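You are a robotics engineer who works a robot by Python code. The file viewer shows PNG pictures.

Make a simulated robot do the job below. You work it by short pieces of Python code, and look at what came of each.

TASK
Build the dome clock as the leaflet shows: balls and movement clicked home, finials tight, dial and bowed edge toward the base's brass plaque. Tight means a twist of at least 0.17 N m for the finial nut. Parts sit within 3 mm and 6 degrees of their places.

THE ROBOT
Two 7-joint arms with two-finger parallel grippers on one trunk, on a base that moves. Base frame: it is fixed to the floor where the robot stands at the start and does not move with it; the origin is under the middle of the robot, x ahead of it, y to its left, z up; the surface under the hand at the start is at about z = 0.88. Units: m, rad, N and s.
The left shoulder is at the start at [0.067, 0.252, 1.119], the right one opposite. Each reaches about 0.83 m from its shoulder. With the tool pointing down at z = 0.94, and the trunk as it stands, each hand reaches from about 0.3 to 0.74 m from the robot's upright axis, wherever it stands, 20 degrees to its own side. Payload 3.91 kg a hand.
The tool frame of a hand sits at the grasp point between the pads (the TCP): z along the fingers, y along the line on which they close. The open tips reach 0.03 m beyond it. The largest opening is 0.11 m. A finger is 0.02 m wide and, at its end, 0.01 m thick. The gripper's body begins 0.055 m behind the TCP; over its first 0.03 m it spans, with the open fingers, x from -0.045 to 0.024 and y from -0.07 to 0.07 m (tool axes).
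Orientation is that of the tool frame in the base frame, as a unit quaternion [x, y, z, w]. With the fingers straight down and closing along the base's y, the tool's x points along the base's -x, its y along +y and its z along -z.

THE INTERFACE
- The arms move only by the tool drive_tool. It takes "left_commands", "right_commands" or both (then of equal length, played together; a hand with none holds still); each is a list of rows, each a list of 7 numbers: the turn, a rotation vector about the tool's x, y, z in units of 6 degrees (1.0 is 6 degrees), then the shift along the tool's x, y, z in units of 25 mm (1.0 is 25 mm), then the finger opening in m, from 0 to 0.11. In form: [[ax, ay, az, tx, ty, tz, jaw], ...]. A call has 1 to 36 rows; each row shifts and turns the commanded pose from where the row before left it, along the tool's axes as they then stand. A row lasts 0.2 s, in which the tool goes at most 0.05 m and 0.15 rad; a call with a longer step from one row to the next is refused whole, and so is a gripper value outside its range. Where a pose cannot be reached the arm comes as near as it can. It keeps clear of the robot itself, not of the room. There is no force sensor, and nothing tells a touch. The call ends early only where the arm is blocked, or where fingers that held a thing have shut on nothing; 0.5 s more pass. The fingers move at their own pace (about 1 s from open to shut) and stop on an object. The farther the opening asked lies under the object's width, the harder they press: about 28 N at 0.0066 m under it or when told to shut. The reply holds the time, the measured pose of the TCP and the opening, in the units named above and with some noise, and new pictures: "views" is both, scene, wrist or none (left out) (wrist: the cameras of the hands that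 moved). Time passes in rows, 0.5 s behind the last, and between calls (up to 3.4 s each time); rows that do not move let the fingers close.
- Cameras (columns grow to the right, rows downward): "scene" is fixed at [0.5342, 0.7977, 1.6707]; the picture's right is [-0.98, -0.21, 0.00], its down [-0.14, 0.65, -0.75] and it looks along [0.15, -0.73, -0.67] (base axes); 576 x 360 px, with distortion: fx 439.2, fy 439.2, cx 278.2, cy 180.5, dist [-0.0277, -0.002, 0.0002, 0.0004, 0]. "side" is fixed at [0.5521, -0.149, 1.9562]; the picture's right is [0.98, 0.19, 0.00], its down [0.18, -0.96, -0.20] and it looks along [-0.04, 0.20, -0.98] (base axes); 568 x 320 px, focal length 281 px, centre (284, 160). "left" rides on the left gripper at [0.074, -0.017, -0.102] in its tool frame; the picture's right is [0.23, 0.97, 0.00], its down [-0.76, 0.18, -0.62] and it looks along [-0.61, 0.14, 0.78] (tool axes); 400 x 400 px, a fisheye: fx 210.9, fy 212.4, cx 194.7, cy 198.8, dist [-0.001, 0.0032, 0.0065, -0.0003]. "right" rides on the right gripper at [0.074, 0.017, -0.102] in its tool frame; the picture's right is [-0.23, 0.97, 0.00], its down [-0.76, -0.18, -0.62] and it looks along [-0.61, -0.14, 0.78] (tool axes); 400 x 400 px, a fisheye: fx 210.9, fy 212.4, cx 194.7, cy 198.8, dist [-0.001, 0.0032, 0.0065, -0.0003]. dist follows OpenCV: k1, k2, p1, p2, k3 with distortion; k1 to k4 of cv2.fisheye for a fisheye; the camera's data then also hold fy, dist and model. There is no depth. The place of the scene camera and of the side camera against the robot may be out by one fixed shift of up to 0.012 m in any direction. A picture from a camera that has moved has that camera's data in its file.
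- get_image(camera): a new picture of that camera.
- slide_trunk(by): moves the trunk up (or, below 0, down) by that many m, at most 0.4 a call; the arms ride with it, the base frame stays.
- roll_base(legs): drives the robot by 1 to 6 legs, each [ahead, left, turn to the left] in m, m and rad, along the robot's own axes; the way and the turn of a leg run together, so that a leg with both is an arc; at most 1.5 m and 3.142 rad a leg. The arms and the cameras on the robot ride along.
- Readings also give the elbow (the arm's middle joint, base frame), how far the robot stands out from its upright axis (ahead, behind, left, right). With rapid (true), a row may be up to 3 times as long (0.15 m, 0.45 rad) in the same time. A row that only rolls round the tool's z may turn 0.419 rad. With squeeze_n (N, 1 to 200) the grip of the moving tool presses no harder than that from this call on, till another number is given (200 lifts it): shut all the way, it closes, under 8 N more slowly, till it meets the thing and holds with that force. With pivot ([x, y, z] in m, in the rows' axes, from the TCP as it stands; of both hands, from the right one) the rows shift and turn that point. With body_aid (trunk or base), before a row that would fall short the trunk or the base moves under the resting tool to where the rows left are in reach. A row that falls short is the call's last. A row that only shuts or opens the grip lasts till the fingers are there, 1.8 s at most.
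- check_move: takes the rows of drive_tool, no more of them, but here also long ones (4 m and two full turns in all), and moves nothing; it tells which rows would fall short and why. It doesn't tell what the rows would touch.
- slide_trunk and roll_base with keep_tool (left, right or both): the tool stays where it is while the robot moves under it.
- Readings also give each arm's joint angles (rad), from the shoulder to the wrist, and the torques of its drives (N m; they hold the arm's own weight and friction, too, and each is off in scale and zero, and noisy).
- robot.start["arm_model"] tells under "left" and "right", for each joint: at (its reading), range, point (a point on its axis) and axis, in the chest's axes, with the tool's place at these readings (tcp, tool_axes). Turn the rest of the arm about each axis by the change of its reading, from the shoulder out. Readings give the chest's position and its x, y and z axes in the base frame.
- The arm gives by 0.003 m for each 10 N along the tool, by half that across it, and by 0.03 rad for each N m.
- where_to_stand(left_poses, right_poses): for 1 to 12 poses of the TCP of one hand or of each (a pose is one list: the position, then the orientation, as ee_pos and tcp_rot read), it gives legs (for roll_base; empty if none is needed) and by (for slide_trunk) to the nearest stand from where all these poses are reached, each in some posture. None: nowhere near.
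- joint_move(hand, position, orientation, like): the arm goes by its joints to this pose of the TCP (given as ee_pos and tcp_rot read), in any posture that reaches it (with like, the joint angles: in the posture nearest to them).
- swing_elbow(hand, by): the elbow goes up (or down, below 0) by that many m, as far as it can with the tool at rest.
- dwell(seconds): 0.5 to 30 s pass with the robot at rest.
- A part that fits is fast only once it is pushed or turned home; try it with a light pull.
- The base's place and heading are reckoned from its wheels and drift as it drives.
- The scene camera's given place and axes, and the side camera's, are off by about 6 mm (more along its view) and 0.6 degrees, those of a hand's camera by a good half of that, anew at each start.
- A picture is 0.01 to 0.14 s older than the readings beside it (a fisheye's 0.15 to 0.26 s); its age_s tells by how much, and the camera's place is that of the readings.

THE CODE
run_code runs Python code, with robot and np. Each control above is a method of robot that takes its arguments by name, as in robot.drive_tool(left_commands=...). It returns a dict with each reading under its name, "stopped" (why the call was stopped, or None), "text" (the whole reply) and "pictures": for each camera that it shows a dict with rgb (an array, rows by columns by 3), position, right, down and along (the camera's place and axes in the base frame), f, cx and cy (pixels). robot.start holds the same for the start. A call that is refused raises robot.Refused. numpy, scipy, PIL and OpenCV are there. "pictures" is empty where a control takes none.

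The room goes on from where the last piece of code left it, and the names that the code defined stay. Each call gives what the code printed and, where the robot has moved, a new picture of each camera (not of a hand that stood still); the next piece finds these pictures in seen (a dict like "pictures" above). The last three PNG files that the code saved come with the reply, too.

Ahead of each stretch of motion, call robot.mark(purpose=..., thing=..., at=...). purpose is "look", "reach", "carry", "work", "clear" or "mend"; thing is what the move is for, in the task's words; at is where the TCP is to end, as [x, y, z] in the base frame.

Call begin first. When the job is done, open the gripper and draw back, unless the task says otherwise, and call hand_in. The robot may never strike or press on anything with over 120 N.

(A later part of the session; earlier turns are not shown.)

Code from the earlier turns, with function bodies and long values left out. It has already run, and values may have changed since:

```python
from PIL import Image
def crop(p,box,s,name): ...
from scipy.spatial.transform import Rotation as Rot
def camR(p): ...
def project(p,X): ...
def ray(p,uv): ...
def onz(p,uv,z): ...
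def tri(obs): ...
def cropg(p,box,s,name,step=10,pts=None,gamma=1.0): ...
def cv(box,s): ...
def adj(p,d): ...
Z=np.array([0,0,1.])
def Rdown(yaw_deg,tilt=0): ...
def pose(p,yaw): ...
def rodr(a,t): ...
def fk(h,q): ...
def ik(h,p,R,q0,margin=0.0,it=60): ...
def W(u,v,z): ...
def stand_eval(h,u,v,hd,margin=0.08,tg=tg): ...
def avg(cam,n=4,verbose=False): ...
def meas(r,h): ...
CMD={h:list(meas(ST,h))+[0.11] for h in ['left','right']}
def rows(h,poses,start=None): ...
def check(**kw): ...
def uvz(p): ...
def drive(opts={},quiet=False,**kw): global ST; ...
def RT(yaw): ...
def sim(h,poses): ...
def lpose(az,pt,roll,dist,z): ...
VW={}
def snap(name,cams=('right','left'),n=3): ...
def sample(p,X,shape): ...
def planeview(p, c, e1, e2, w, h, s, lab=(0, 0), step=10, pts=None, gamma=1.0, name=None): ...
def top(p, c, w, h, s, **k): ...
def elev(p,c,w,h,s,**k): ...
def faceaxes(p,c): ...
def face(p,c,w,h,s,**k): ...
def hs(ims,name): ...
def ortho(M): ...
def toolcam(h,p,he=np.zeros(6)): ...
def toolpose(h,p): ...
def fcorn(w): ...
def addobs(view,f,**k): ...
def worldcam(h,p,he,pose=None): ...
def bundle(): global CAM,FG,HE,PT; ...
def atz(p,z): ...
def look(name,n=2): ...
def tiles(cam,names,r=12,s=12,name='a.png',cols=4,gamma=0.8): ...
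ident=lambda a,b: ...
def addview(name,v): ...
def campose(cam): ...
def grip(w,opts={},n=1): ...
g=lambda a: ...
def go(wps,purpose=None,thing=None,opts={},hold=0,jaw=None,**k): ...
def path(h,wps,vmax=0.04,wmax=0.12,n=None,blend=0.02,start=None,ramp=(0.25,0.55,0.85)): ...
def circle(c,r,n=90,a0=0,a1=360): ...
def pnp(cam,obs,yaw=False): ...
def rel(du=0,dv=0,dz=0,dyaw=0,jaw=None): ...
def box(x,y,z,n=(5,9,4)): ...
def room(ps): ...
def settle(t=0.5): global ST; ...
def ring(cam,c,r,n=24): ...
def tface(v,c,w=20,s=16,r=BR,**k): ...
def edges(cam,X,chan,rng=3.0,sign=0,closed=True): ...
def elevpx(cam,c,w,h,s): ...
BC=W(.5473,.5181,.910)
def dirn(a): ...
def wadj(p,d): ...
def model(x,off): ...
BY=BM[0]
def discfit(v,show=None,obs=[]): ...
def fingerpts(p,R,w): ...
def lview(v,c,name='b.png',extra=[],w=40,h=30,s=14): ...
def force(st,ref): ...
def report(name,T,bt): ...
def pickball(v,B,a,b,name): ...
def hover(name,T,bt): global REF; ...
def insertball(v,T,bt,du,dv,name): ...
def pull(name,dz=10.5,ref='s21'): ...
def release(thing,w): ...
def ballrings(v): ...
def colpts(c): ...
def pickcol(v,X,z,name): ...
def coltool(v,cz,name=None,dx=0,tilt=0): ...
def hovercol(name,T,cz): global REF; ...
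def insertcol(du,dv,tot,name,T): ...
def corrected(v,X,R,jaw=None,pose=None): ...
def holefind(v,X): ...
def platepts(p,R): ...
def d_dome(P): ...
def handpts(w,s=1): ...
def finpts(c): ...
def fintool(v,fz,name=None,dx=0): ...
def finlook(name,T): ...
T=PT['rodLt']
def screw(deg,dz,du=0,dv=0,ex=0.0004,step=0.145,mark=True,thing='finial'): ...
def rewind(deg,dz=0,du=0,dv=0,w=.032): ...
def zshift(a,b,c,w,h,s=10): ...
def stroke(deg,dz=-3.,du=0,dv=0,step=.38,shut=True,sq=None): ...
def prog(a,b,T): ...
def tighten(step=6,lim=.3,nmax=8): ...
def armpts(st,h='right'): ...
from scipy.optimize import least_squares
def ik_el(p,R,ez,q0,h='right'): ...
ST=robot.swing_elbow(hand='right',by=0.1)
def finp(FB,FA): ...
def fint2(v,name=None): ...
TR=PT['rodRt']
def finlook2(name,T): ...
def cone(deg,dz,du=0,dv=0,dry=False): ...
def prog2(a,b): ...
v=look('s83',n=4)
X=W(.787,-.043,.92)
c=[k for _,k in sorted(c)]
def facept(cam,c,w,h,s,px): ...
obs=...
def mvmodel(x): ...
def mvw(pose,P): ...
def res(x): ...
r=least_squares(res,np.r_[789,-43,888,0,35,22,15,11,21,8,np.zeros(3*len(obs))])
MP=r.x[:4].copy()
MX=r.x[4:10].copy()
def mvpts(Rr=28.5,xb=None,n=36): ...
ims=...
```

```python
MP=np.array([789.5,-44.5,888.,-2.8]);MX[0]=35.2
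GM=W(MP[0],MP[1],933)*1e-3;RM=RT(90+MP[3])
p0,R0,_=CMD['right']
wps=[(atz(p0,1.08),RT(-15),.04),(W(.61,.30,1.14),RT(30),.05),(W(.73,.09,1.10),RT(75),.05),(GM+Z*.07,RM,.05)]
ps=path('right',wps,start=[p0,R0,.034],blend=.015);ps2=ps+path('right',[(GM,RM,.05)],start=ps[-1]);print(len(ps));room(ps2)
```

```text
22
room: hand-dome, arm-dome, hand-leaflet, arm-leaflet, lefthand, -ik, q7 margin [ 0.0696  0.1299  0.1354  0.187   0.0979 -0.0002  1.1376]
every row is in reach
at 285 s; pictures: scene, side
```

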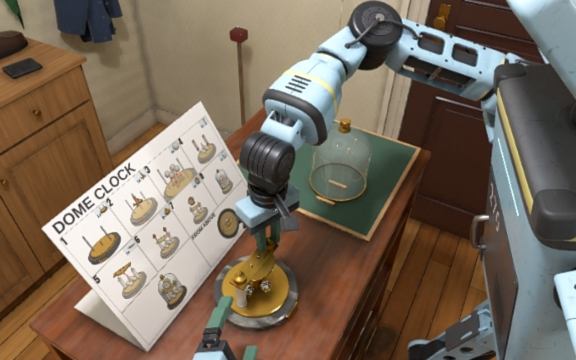

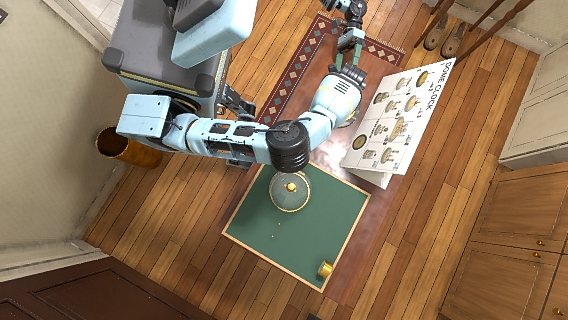

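```python
release('finial',.034)
go(wps,'reach','movement',blend=.015);settle()
v=look('s84',n=3)
hs([face(v['R'],W(MP[0],MP[1],920)*1e-3,45,45,9,step=0,gamma=.7,pts=mvw(MP,mvpts(28))),elev(v['L'],atz(BC,.98),65,50,7,step=10,gamma=.8)],'a.png')
```

```text
right t 285.3 stop None uvz [0.547  0.4687 1.0219] err mm [ 0.4  0.1 -2.7] deg [0.   0.   0.27] jaw 0.0345 
  q [2.119, 0.101, -2.065, 1.438, 1.958, -1.178, 1.878] tau [22.59, 1.49, 6.68, -2.39, -0.05, 0.1, 0.11] elbow [0.5061 0.1858 1.3198] chest [0.1932, 0.2689, 1.2369]
right t 290.2 stop None uvz [ 0.7933 -0.0429  0.9991] err mm [ 3.8  1.6 -3.9] deg [ 0.02 -0.16  0.61] jaw 0.0492 
  q [1.906, 0.915, -1.953, 0.819, 1.826, -1.381, -1.328] tau [21.04, -0.86, 5.82, -1.05, -0.14, 0.13, 0.08] elbow [ 0.4893 -0.0731  1.2385] chest [0.1938, 0.2674, 1.2368]
settled err mm [ 3.7  1.7 -3.7] jaw 0.0492 tau [21.0, -0.79, 6.12, -0.97, -0.02, 0.04, 0.04]
s84 cam-pose err [ 3.6  3.9 -3.8] [-0.14 -0.13  0.5 ] left cam moved [-0.7 -1.4 -1.7] [-0.01  0.06 -0.03] left ee [-2.   0.7 -2. ]
at 291 s; pictures: scene, right, side, a.png
```

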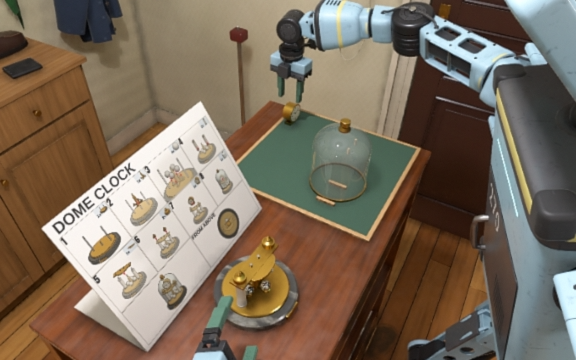

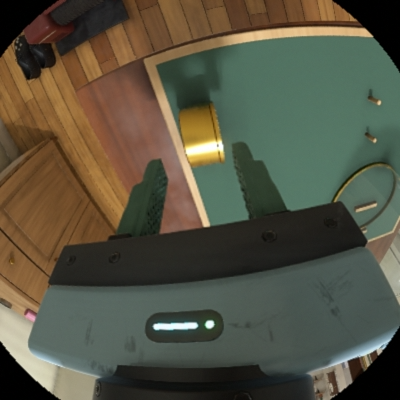

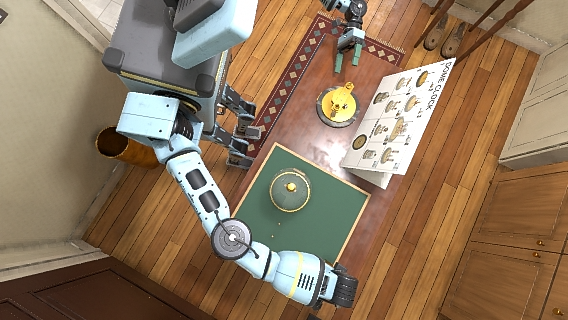

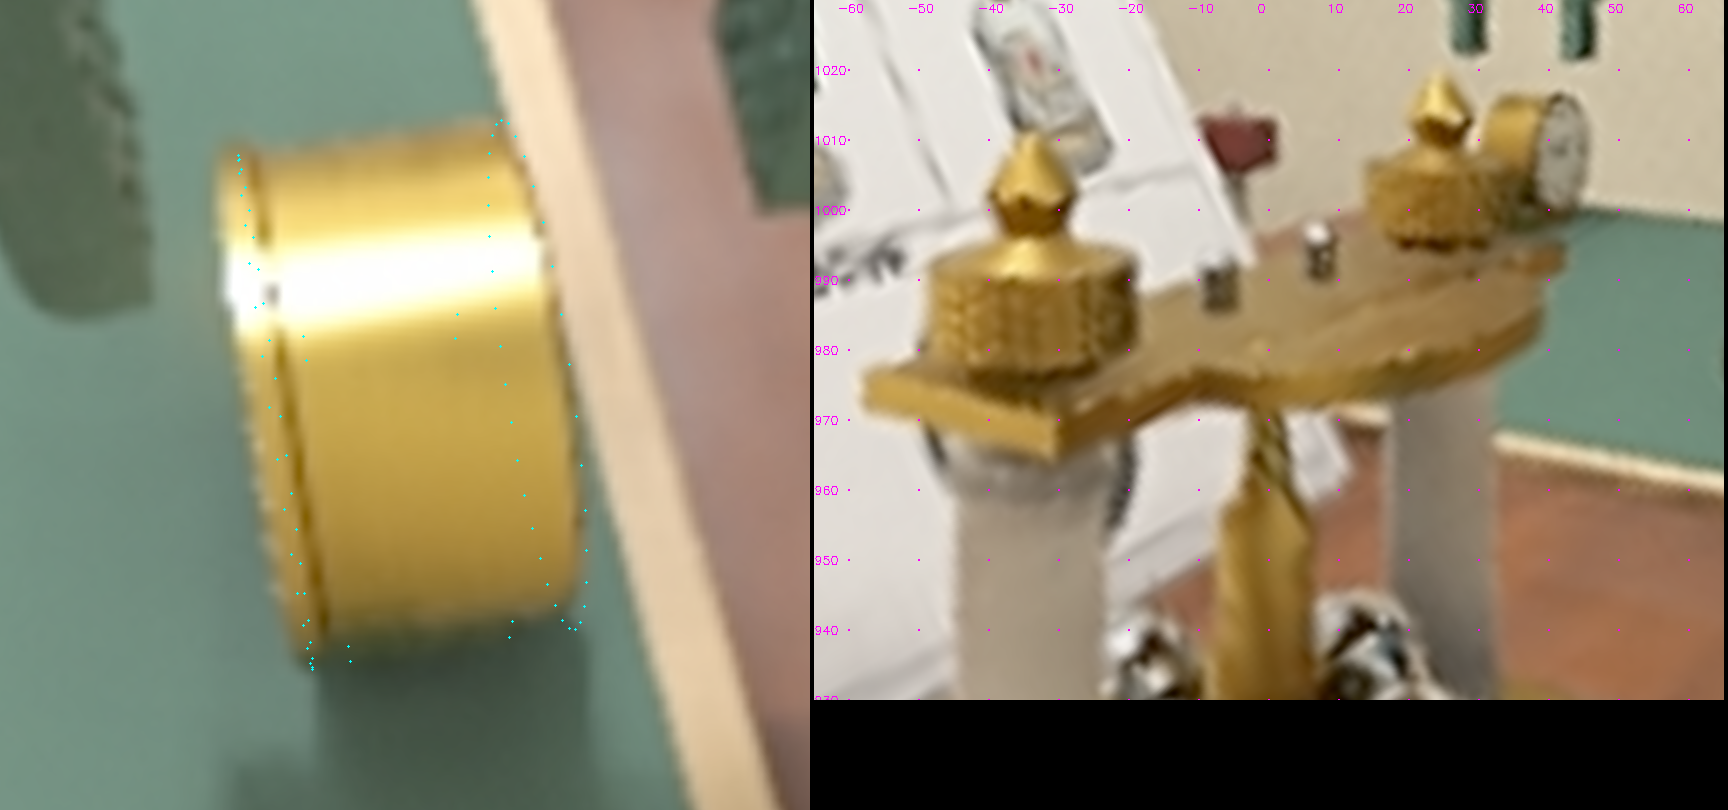

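```python
MP=np.array([788.2,-43.7,888.,-2.8]);GM=W(MP[0],MP[1],934)*1e-3
go([corrected(v,GM,RM,.046)],'reach','movement',vmax=.02);settle();REF=ST
v=look('s85',n=3);print(uvz(v['pose'][0])*1e3)
hs([face(v['R'],W(MP[0],MP[1],920)*1e-3,50,50,9,step=0,gamma=.7,pts=mvw(MP,mvpts(28))),face(v['R'],W(MP[0],MP[1],920)*1e-3,50,50,9,step=0,gamma=.55)],'a.png')
```

```text
right t 292.2 stop None uvz [ 0.7883 -0.0437  0.9344] err mm [ 3.8  2.8 -3.4] deg [-0.22 -0.17  0.59] jaw 0.0463 
  q [1.78, 0.89, -1.976, 0.778, 1.871, -1.253, -1.342] tau [19.8, 0.71, 6.05, -1.88, -0.08, 0.13, 0.02] elbow [ 0.494  -0.0698  1.2102] chest [0.1935, 0.2673, 1.2371]
settled err mm [ 3.9  3.  -3.1] jaw 0.0463 tau [20.36, 0.33, 5.47, -1.66, -0.07, 0.03, 0.0]
s85 cam-pose err [ 2.8  4.3 -3.3] [-0.19 -0.14  0.58] left cam moved [-0.6 -1.6 -1.7] [-0.02  0.06 -0.04] left ee [-2.   0.6 -2. ]
[787.8877 -42.8882 934.5655]
at 293 s; pictures: scene, right, side, a.png
```

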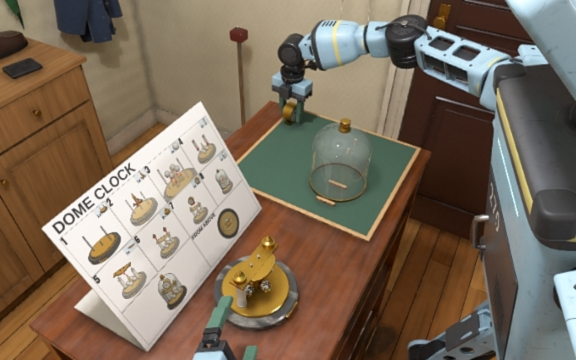

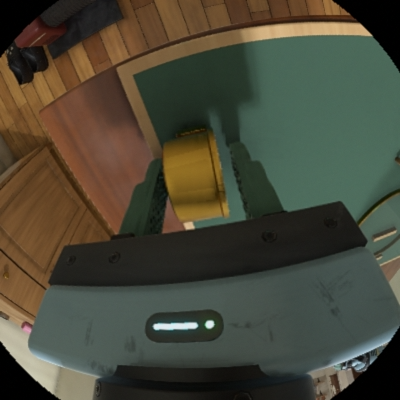

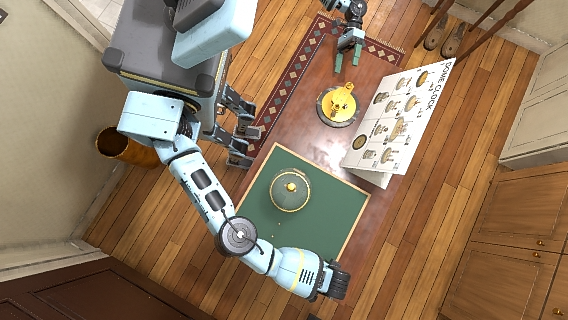

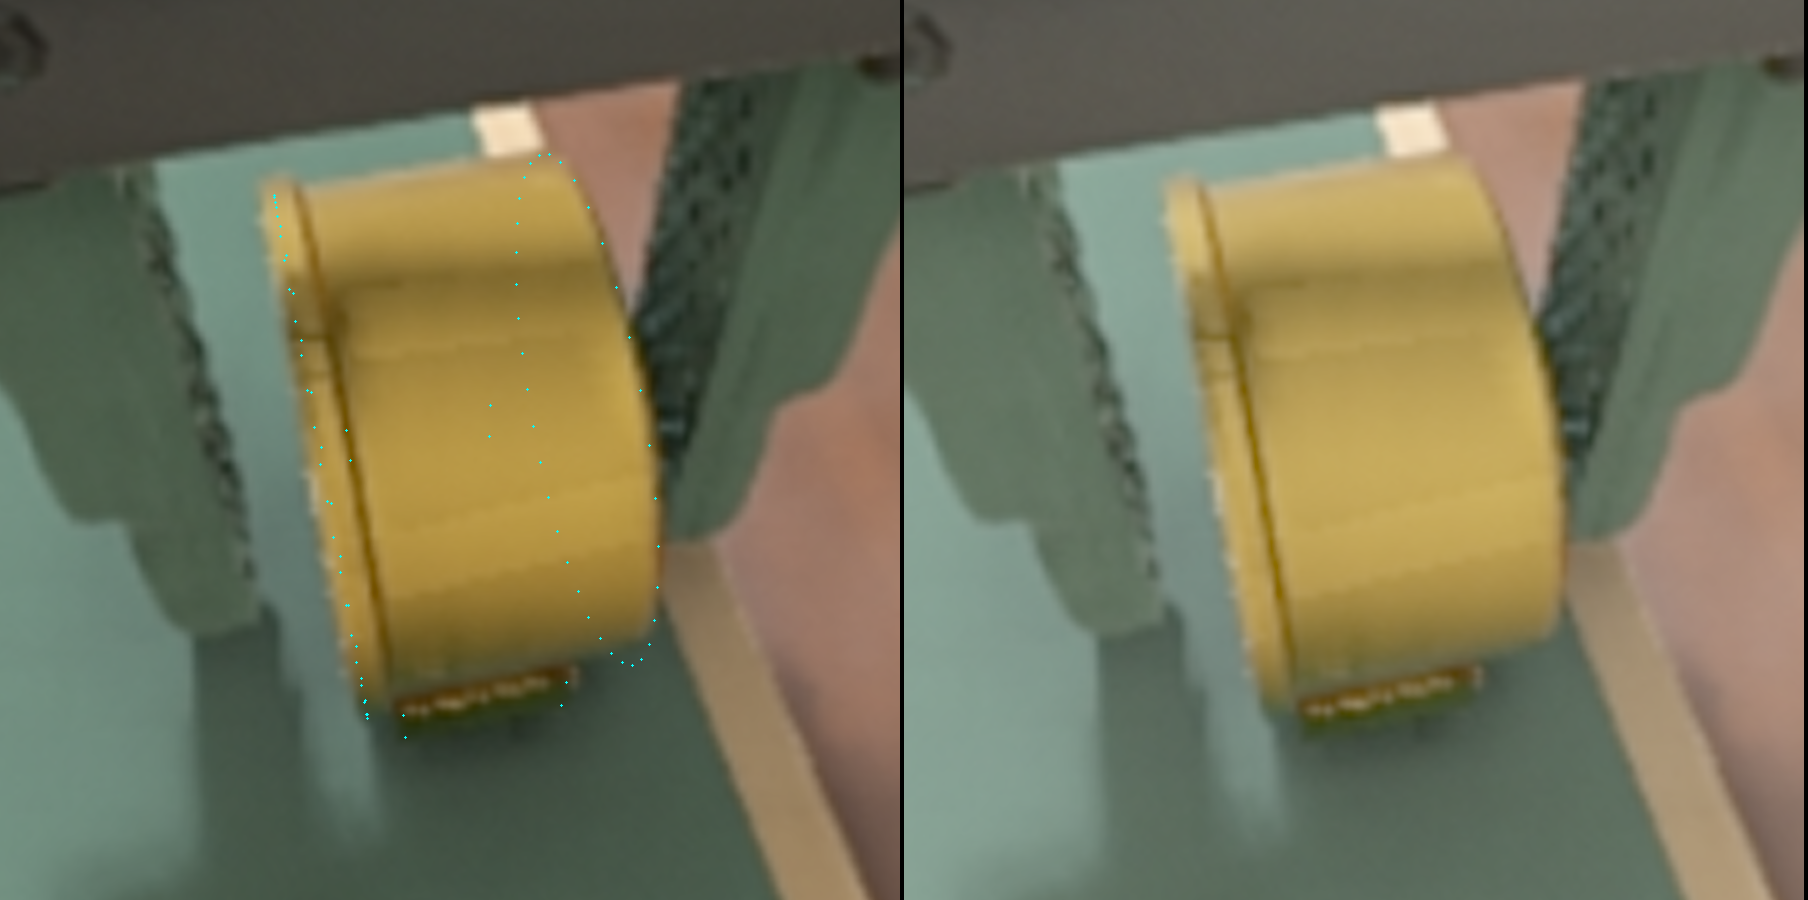

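```python
grip(0.);settle();print(force(ST,REF))
v=look('s86',n=3);p,R=v['pose'];print(uvz(p)*1e3)
def mvp2(n=36):
    t=np.linspace(0,2*np.pi,n,endpoint=False);zc=35.3
    return np.r_[np.c_[-15.7+0*t,28.3*np.cos(t),zc+28.3*np.sin(t)],np.c_[14+0*t,27*np.cos(t),zc+27*np.sin(t)],[(i*11,j*20.4,k*8) for i in(-1,1) for j in (-1,1) for k in (0,1)]]
MP=np.array([788.7,-43.2,888.,-2.6])
hs([face(v['R'],W(MP[0],MP[1],920)*1e-3,40,40,11,step=0,gamma=.6,pts=mvw(MP,mvp2())),face(v['R'],W(MP[0],MP[1]-20,894)*1e-3,20,20,22,step=0,gamma=.5,pts=mvw(MP,mvp2()))],'a.png')
face(VW['s84']['R'],W(MP[0],MP[1],920)*1e-3,40,40,11,step=0,gamma=.6,pts=mvw(MP,mvp2()),name='b.png');
```

```text
right t 293.2 stop None uvz [ 0.7895 -0.0448  0.9343] err mm [ 5.   1.7 -3.5] deg [0.15 0.13 0.59] jaw 0.0296 
  q [1.777, 0.887, -1.97, 0.766, 1.878, -1.26, -1.353] tau [20.43, 0.49, 5.16, -1.77, -0.15, 0.05, 0.1] elbow [ 0.4933 -0.0686  1.2135] chest [0.1935, 0.2673, 1.2371]
settled err mm [ 5.   1.7 -3.5] jaw 0.0296 tau [20.37, 0.83, 5.46, -1.58, -0.07, 0.08, 0.03]
[-0.2  0.   0.2]
s86 cam-pose err [ 4.4  2.1 -3.5] [0.21 0.1  0.5 ] left cam moved [-0.7 -1.5 -1.7] [-0.02  0.05 -0.04] left ee [-2.   0.7 -1.9]
[789.2262 -44.6216 934.2744]
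at 294 s; pictures: scene, right, side, a.png, b.png
```

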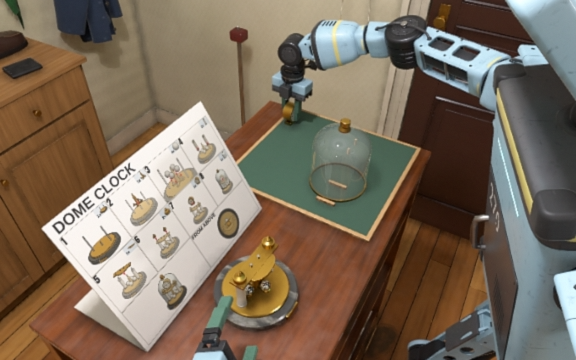

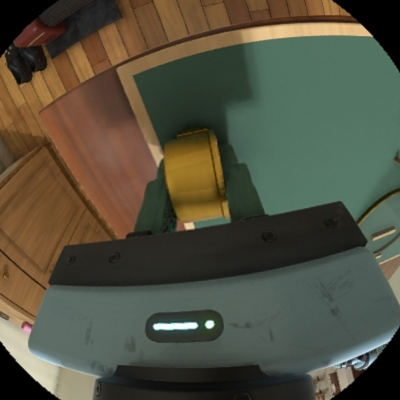

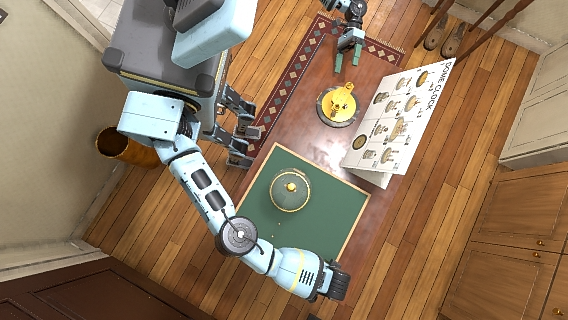

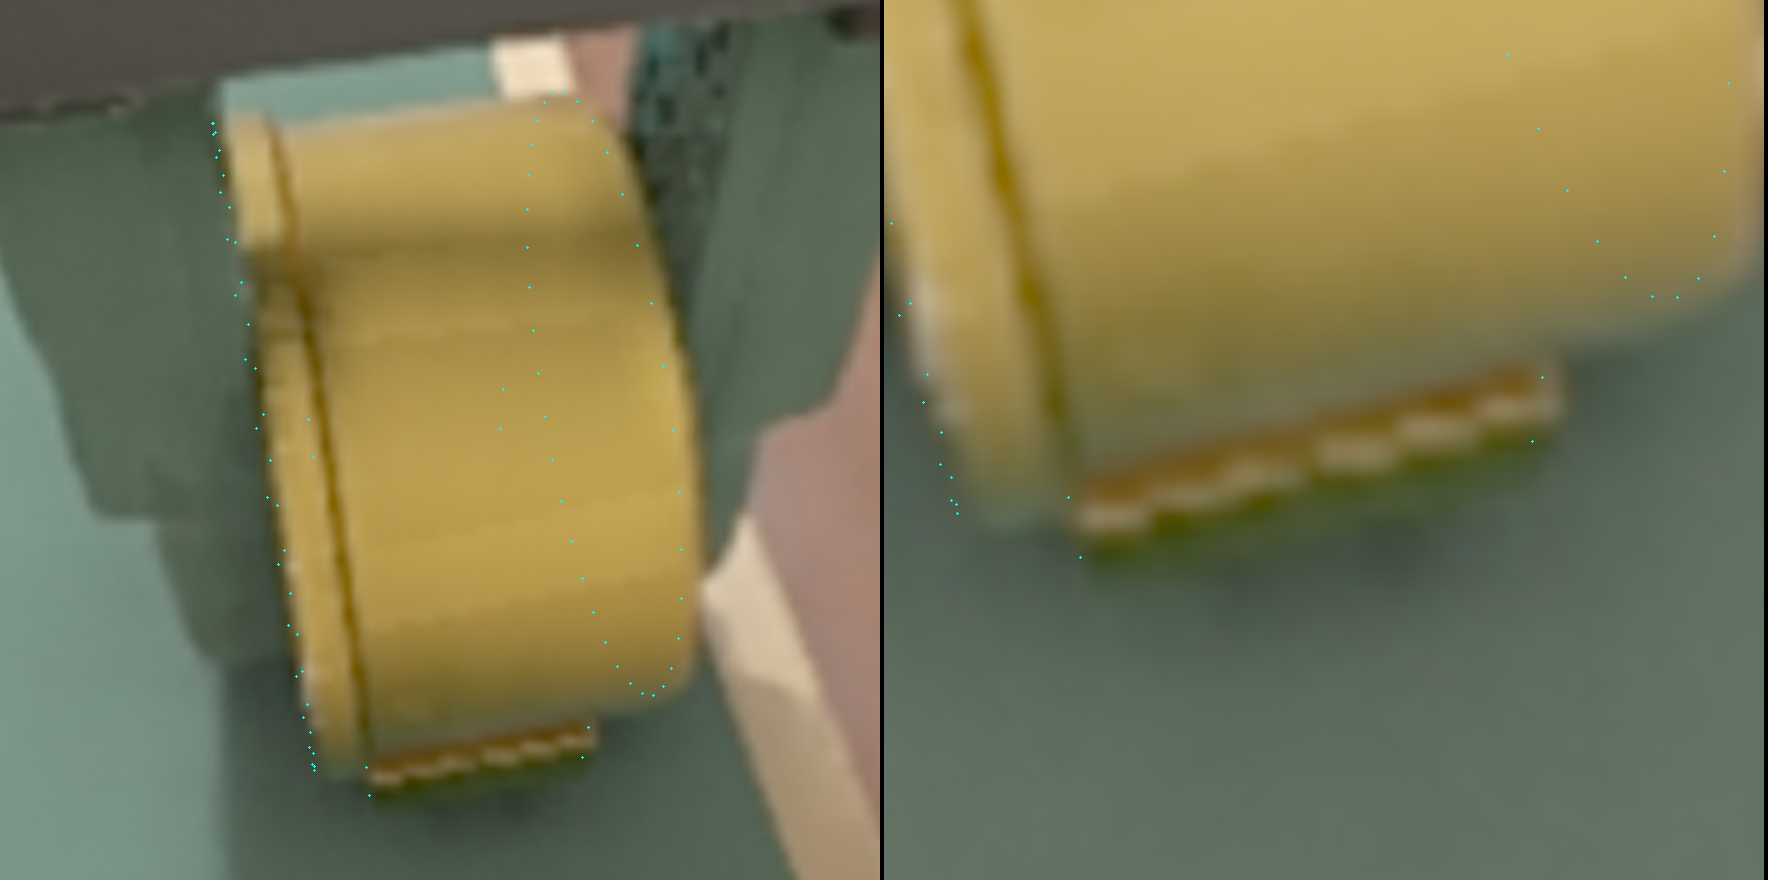

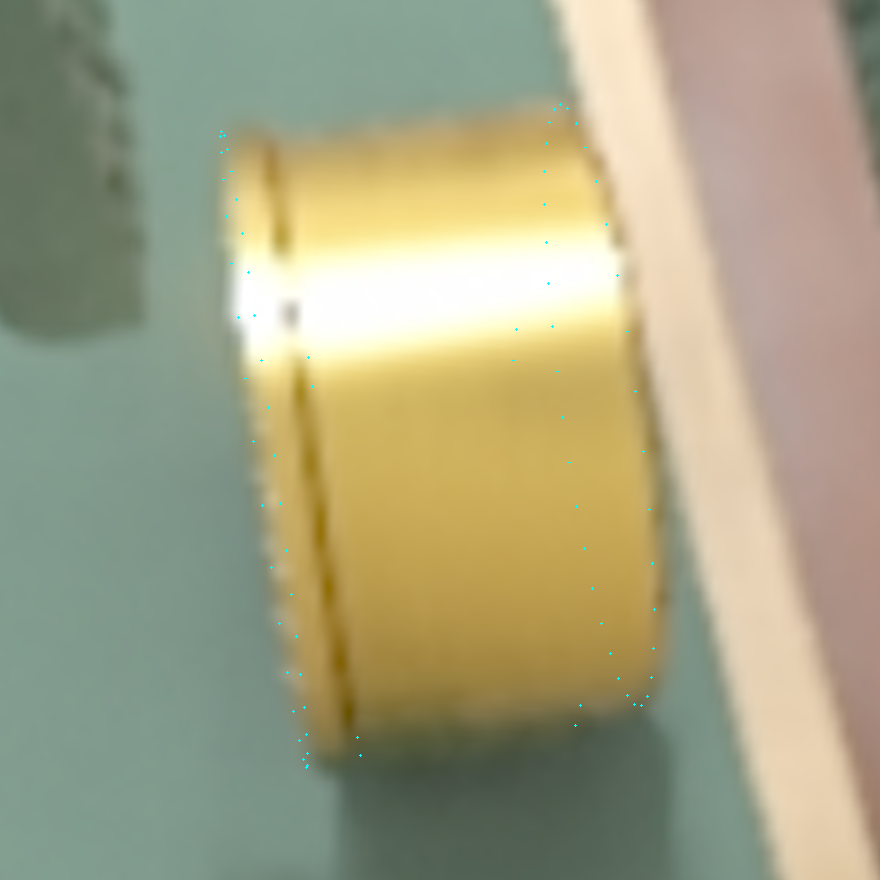

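```python
MB=np.array([-.0011,0,.0460])
def mvtool(MB,roll=0):
    t=np.linspace(0,2*np.pi,36,endpoint=False);zc=35.3
    P=np.r_[np.c_[-15+0*t,28.5*np.cos(t),zc+28.5*np.sin(t)],np.c_[15+0*t,27*np.cos(t),zc+27*np.sin(t)],[(i*11,j*21,k*8) for i in(-1,1) for j in (-1,1) for k in (0,1)]]*1e-3
    return MB+RT(90).inv().apply(np.array([W(*q) for q in P]))
PC=atz(BC,.987);RC=RT(90+BY if abs(BY)>.05 else 90+np.degrees(BY));print(BY)
p0,R0,_=CMD['right'];H=PC-RC.apply(MB)+Z*.003
wps=[(atz(p0,1.04),R0,0.),(W(.72,.10,1.12),RT(88),0.),(W(.60,.36,1.13),RC,0.),(H+Z*.075,RC,0.),(H+Z*.035,RC,0.)]
ps=path('right',wps,vmax=.035,blend=.015);print(len(ps));room(ps)
go(wps,'carry','movement',vmax=.035,blend=.015);settle();REF=ST
PEG=[atz(BC,.995)+W(0,s*.012,0) for s in(1,-1)]
def mvlook(name):
    v=look(name,n=3);discfit(v,'a.png');p,R=v['fp'];print('foot-centre disc',np.round(uvz(p+R.apply(MB)-PC)*1e3,2),'kin',np.round(uvz(v['pose'][0]+v['pose'][1].apply(MB)-PC)*1e3,2))
    P=v['pose'][0]+v['pose'][1].apply(mvtool(MB))
    hs([face(v['R'],v['pose'][0]+v['pose'][1].apply(MB),45,45,9,step=0,gamma=.6,pts=np.r_[P,PEG]),elev(v['L'],atz(PC,1.02),45,45,10,step=5,gamma=.8,pts=np.r_[P,PEG])],'b.png');return v
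v=mvlook('s87')
```

```text
-0.49927875075341044
25
room: hand-dome, arm-dome, hand-leaflet, arm-leaflet, lefthand, -ik, q7 margin [ 0.082   0.1421  0.1089  0.1811  0.0949 -0.0001  1.6856]
every row is in reach
right t 299.1 stop None uvz [0.5476 0.5173 1.0679] err mm [ 0.3  0.3 -3.1] deg [0.16 0.03 0.37] jaw 0.0296 
  q [2.059, 0.007, -1.855, 1.232, 1.895, -1.391, -0.072] tau [22.34, 1.56, 7.93, -2.23, -0.11, 0.12, -0.02] elbow [0.4954 0.2169 1.3033] chest [0.1939, 0.2674, 1.2367]
settled err mm [ 0.3  0.4 -3.5] jaw 0.0296 tau [23.54, 1.71, 8.12, -1.8, 0.04, 0.07, 0.02]
s87 cam-pose err [-0.3  2.6 -3.6] [ 0.08 -0.01  0.24] left cam moved [-0.6 -1.4 -1.7] [-0.01  0.06 -0.03] left ee [-1.9  0.7 -2. ]
discfit n 116 rms 0.28 tool [ 545.2   519.26 1066.3 ] minus cmd [-2.09  2.26 -4.7 ]
foot-centre disc [-2.1   2.35 33.3 ] kin [ 0.01  1.56 34.45]
at 300 s; pictures: scene, right, side, a.png, b.png
```

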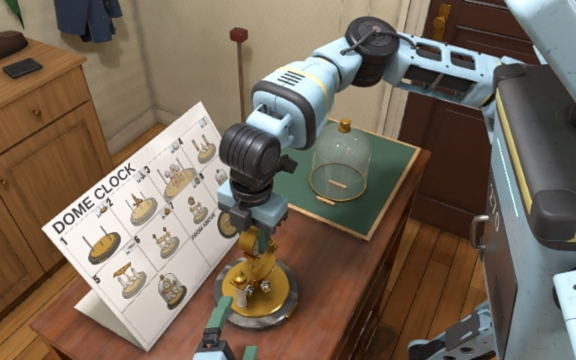

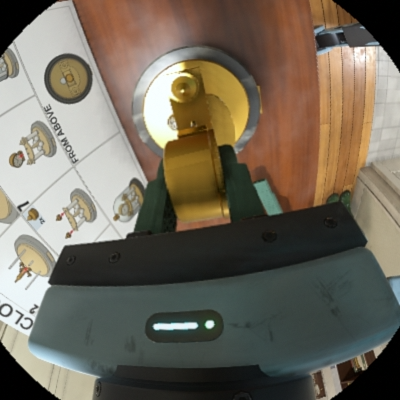

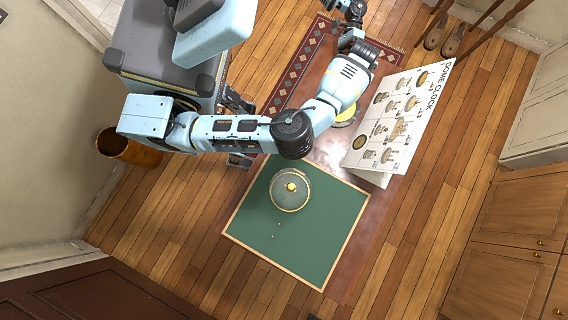

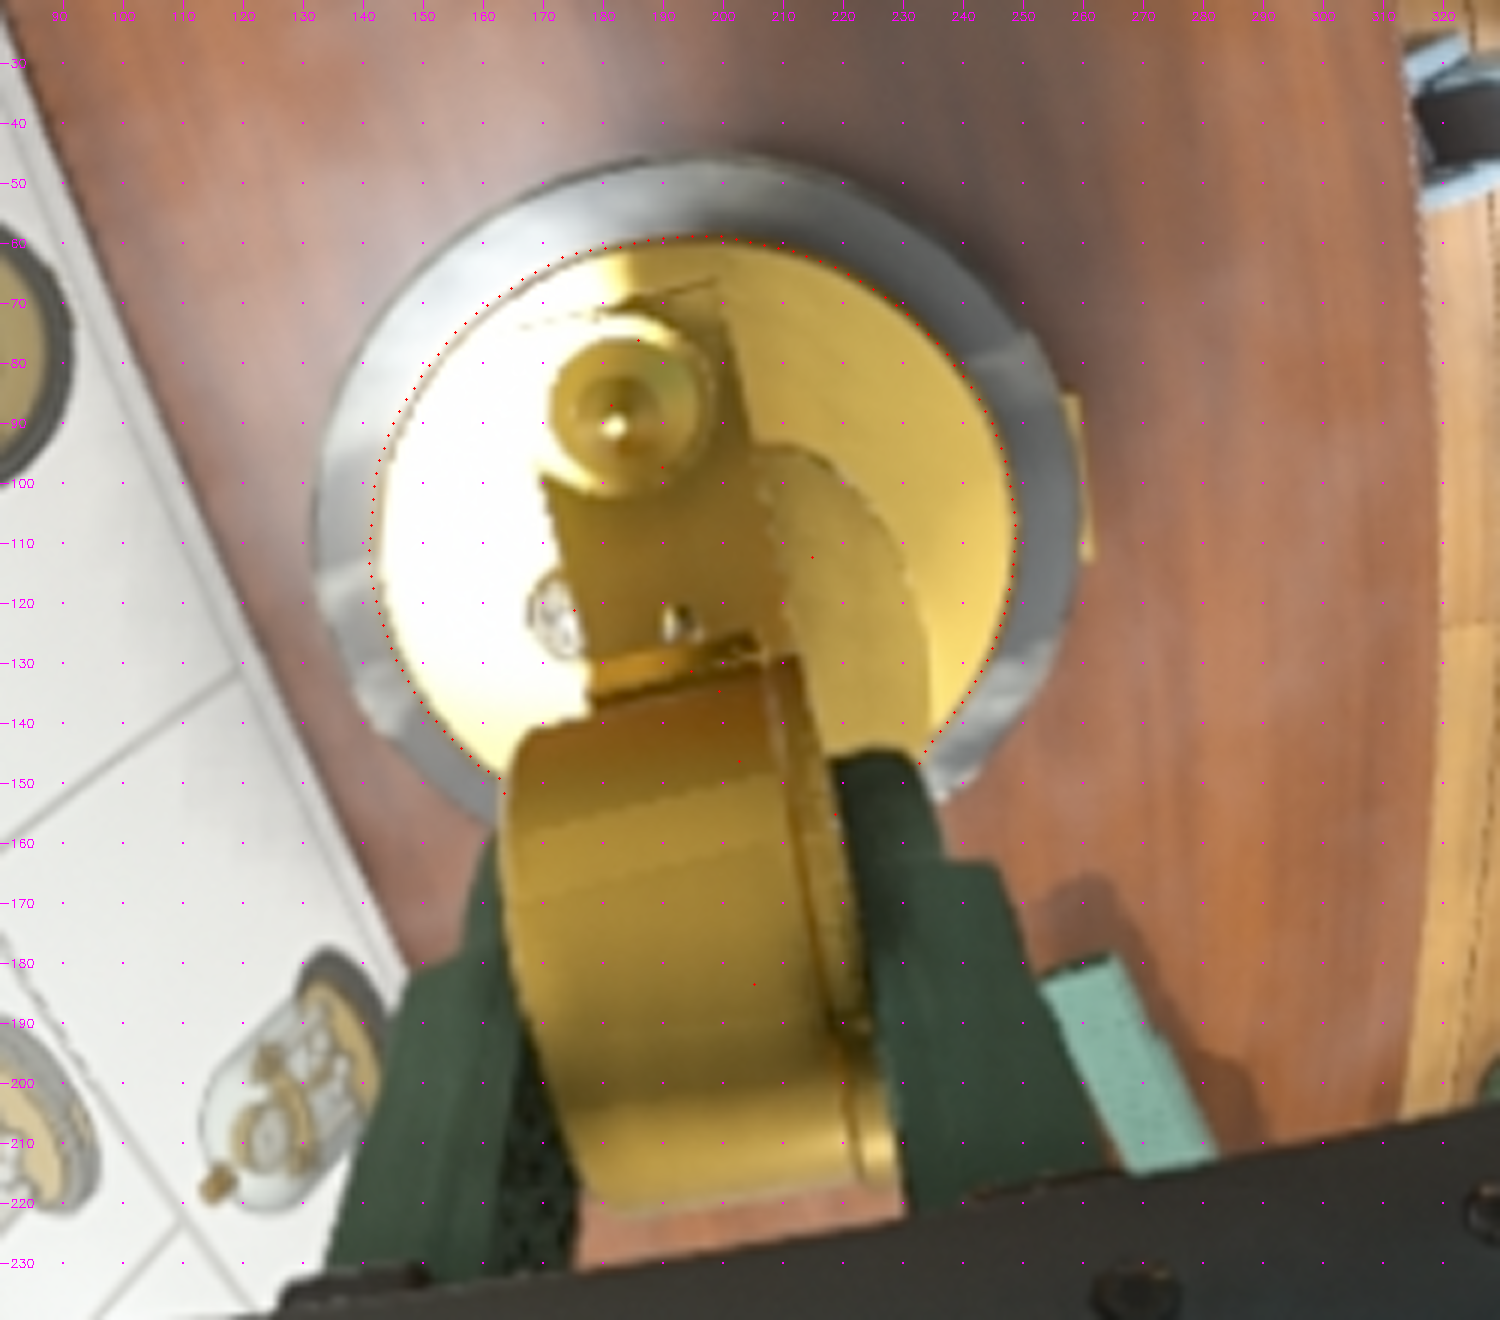

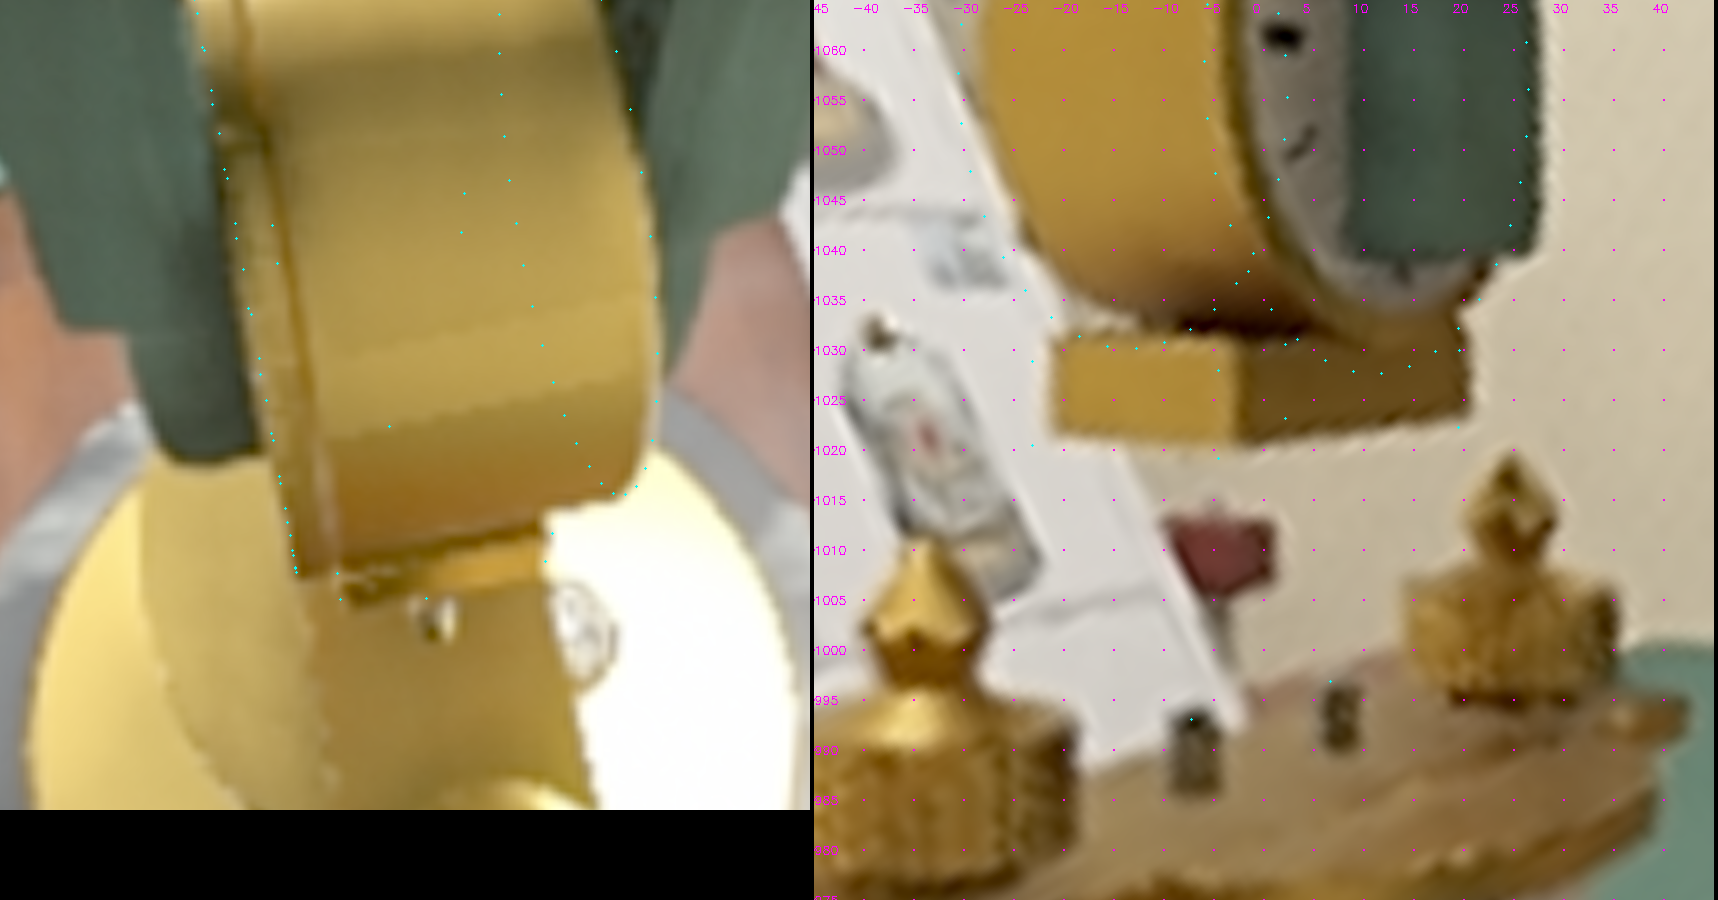

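```python
go([rel(1.0,-1.7,-24.5,dyaw=-.3)],'carry','movement',vmax=.01);settle();REF=ST
v=mvlook('s88')
hs([top(v['R'],atz(BC,.997)-W(0,.03,0),26,36,12,step=5,gamma=.7),elev(v['L'],atz(PC,1.0),28,18,18,step=5,gamma=.8)],'a.png')
```

```text
right t 301.1 stop None uvz [0.5491 0.5161 1.0428] err mm [ 0.8  0.8 -3.7] deg [ 0.09 -0.07  0.67] jaw 0.0296 
  q [2.033, 0.003, -1.89, 1.236, 1.883, -1.347, -0.072] tau [23.34, 1.26, 7.53, -2.02, 0.1, 0.11, 0.06] elbow [0.4992 0.2141 1.2888] chest [0.1951, 0.2673, 1.2362]
settled err mm [ 0.6  0.7 -3.3] jaw 0.0296 tau [23.15, 2.0, 7.81, -2.05, -0.03, 0.06, 0.06]
s88 cam-pose err [ 1.2  3.4 -4.1] [-0.07  0.    0.62] left cam moved [-0.6 -1.4 -1.7] [-0.02  0.05 -0.03] left ee [-1.9  0.7 -1.9]
discfit n 112 rms 0.32 tool [ 547.47  518.37 1042.9 ] minus cmd [-0.82  3.07 -3.6 ]
foot-centre disc [0.16 1.41 9.9 ] kin [1.9  0.42 9.8 ]
at 302 s; pictures: scene, right, side, b.png, a.png
```

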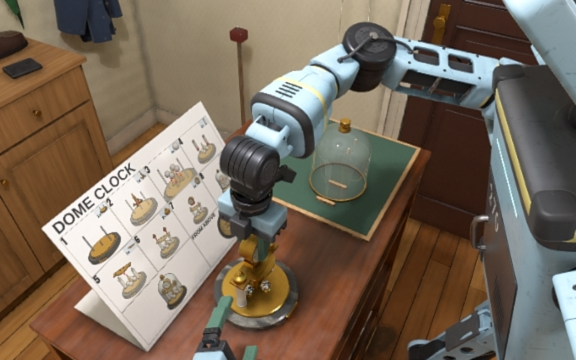

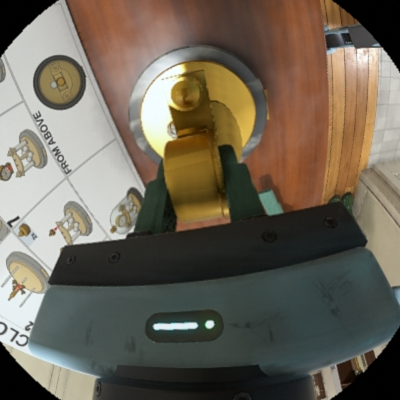

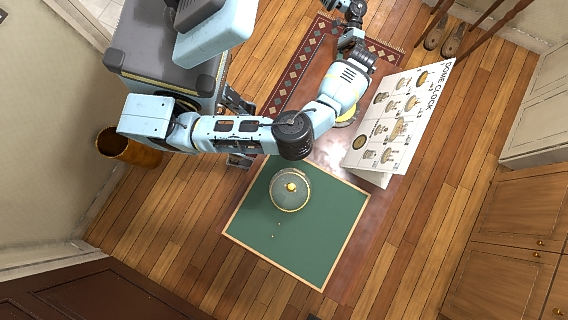

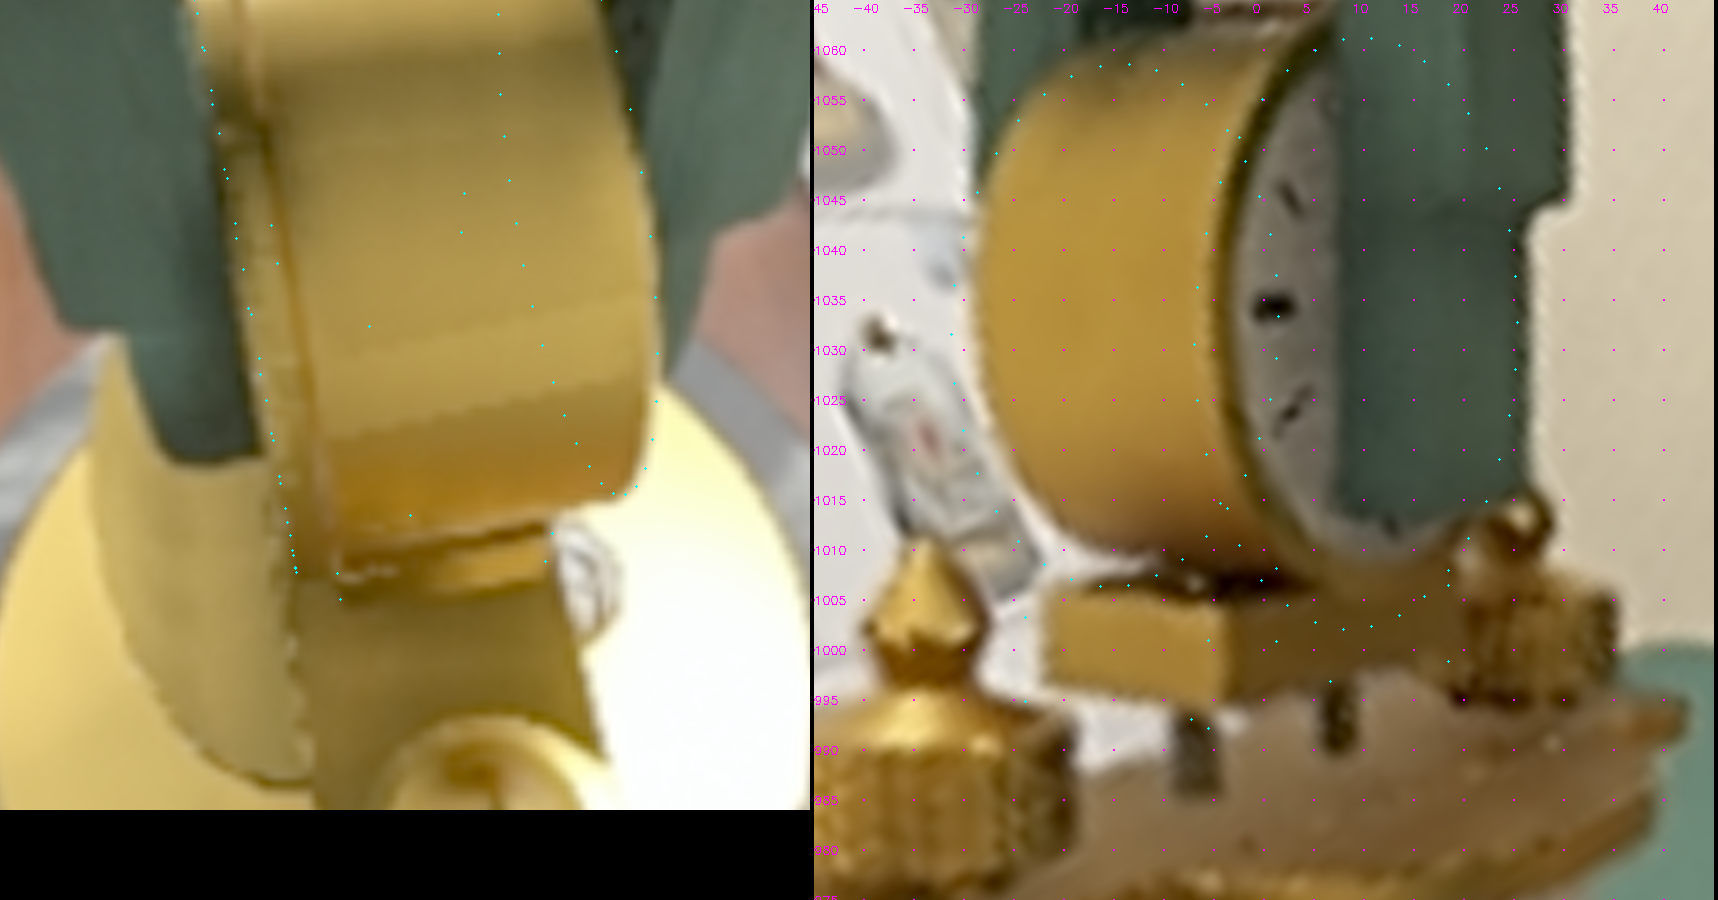

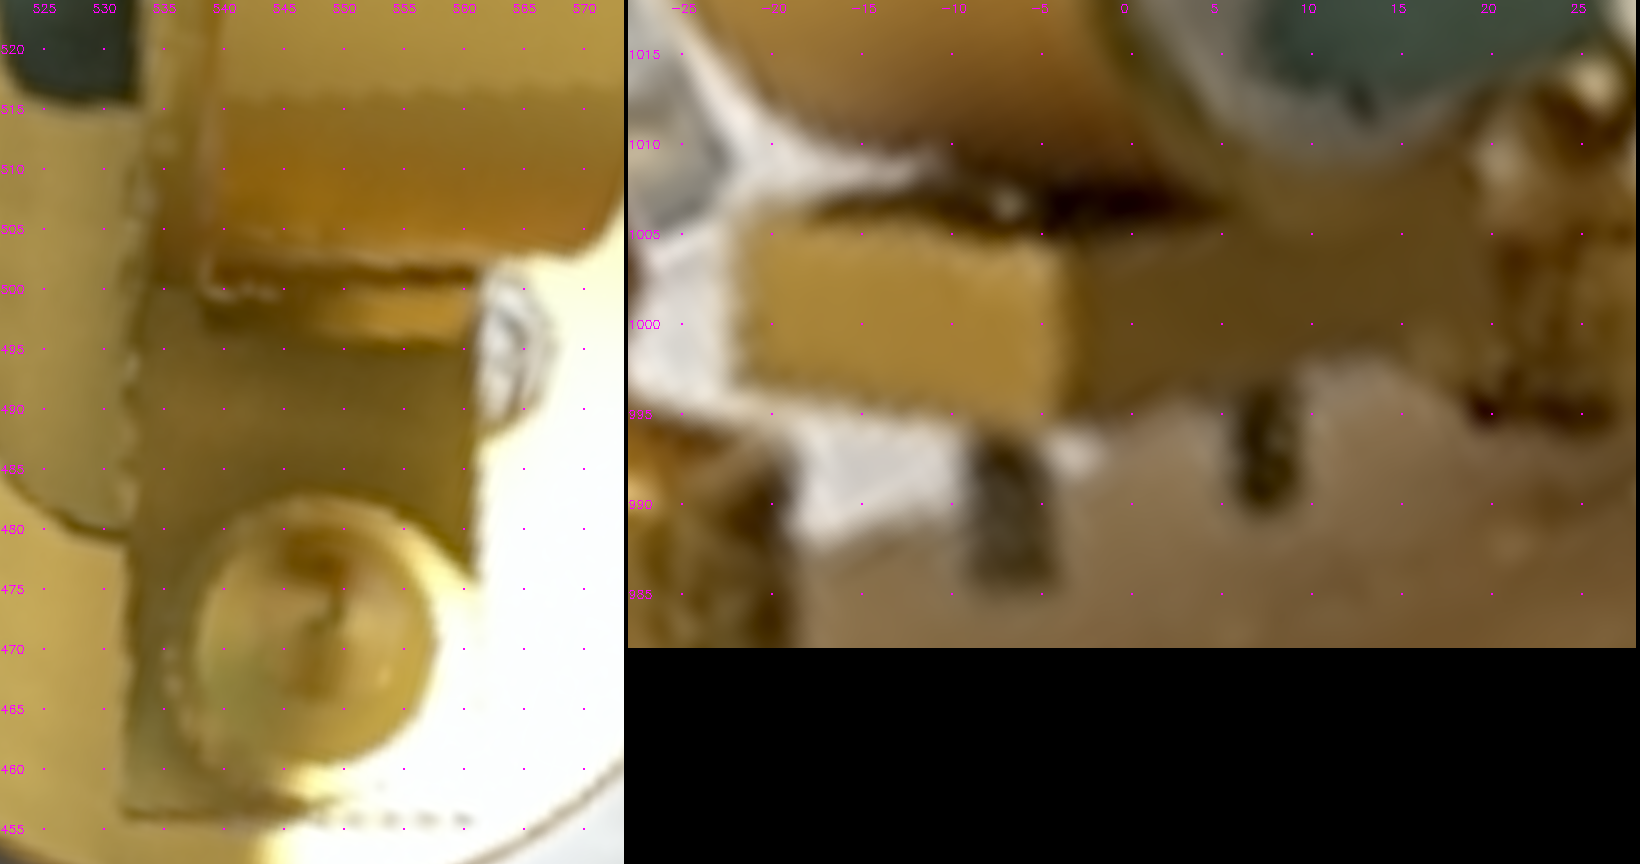

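```python
L=v['L'];c0=atz(PC,1.0);d=c0-L['position'];d[2]=0;d/=np.linalg.norm(d);e1=np.cross(d,Z);print(uvz(L['position']),uvz(e1))
def lat(P):
    D=np.atleast_2d(P)-L['position'];t=((c0-L['position'])@d)/(D@d);return ((L['position']+D*t[:,None]-c0)@e1)*1e3
print('pegs',lat(PEG),'rods',lat([T,TR]))
def f(x):
    a,b,s=x;return lat([c0+e1*s*1e-3+W(i*a,j*b,0)*1e-3 for i,j in((1,1),(-1,1),(-1,-1))])-[-22.1,-3.7,19.8]
print(least_squares(f,[11,21,0]).x)
# drum silhouettes in the tool frame
planeview(v['T'],np.array([0,-.005,.0107]),np.array([0,1.,0]),np.array([.835,0,.55]),30,40,11,step=5,gamma=.6,name='a.png');print(v['T']['position'])
```

```text
[0.403  0.7221 1.0432] [-0.8164 -0.5774  0.    ]
pegs [-7.2119  6.6676] rods [-33.2379  24.2732]
[10.9012 20.7831 -0.255 ]
[ 0.0726  0.0147 -0.1042]
at 302 s; pictures: a.png
```

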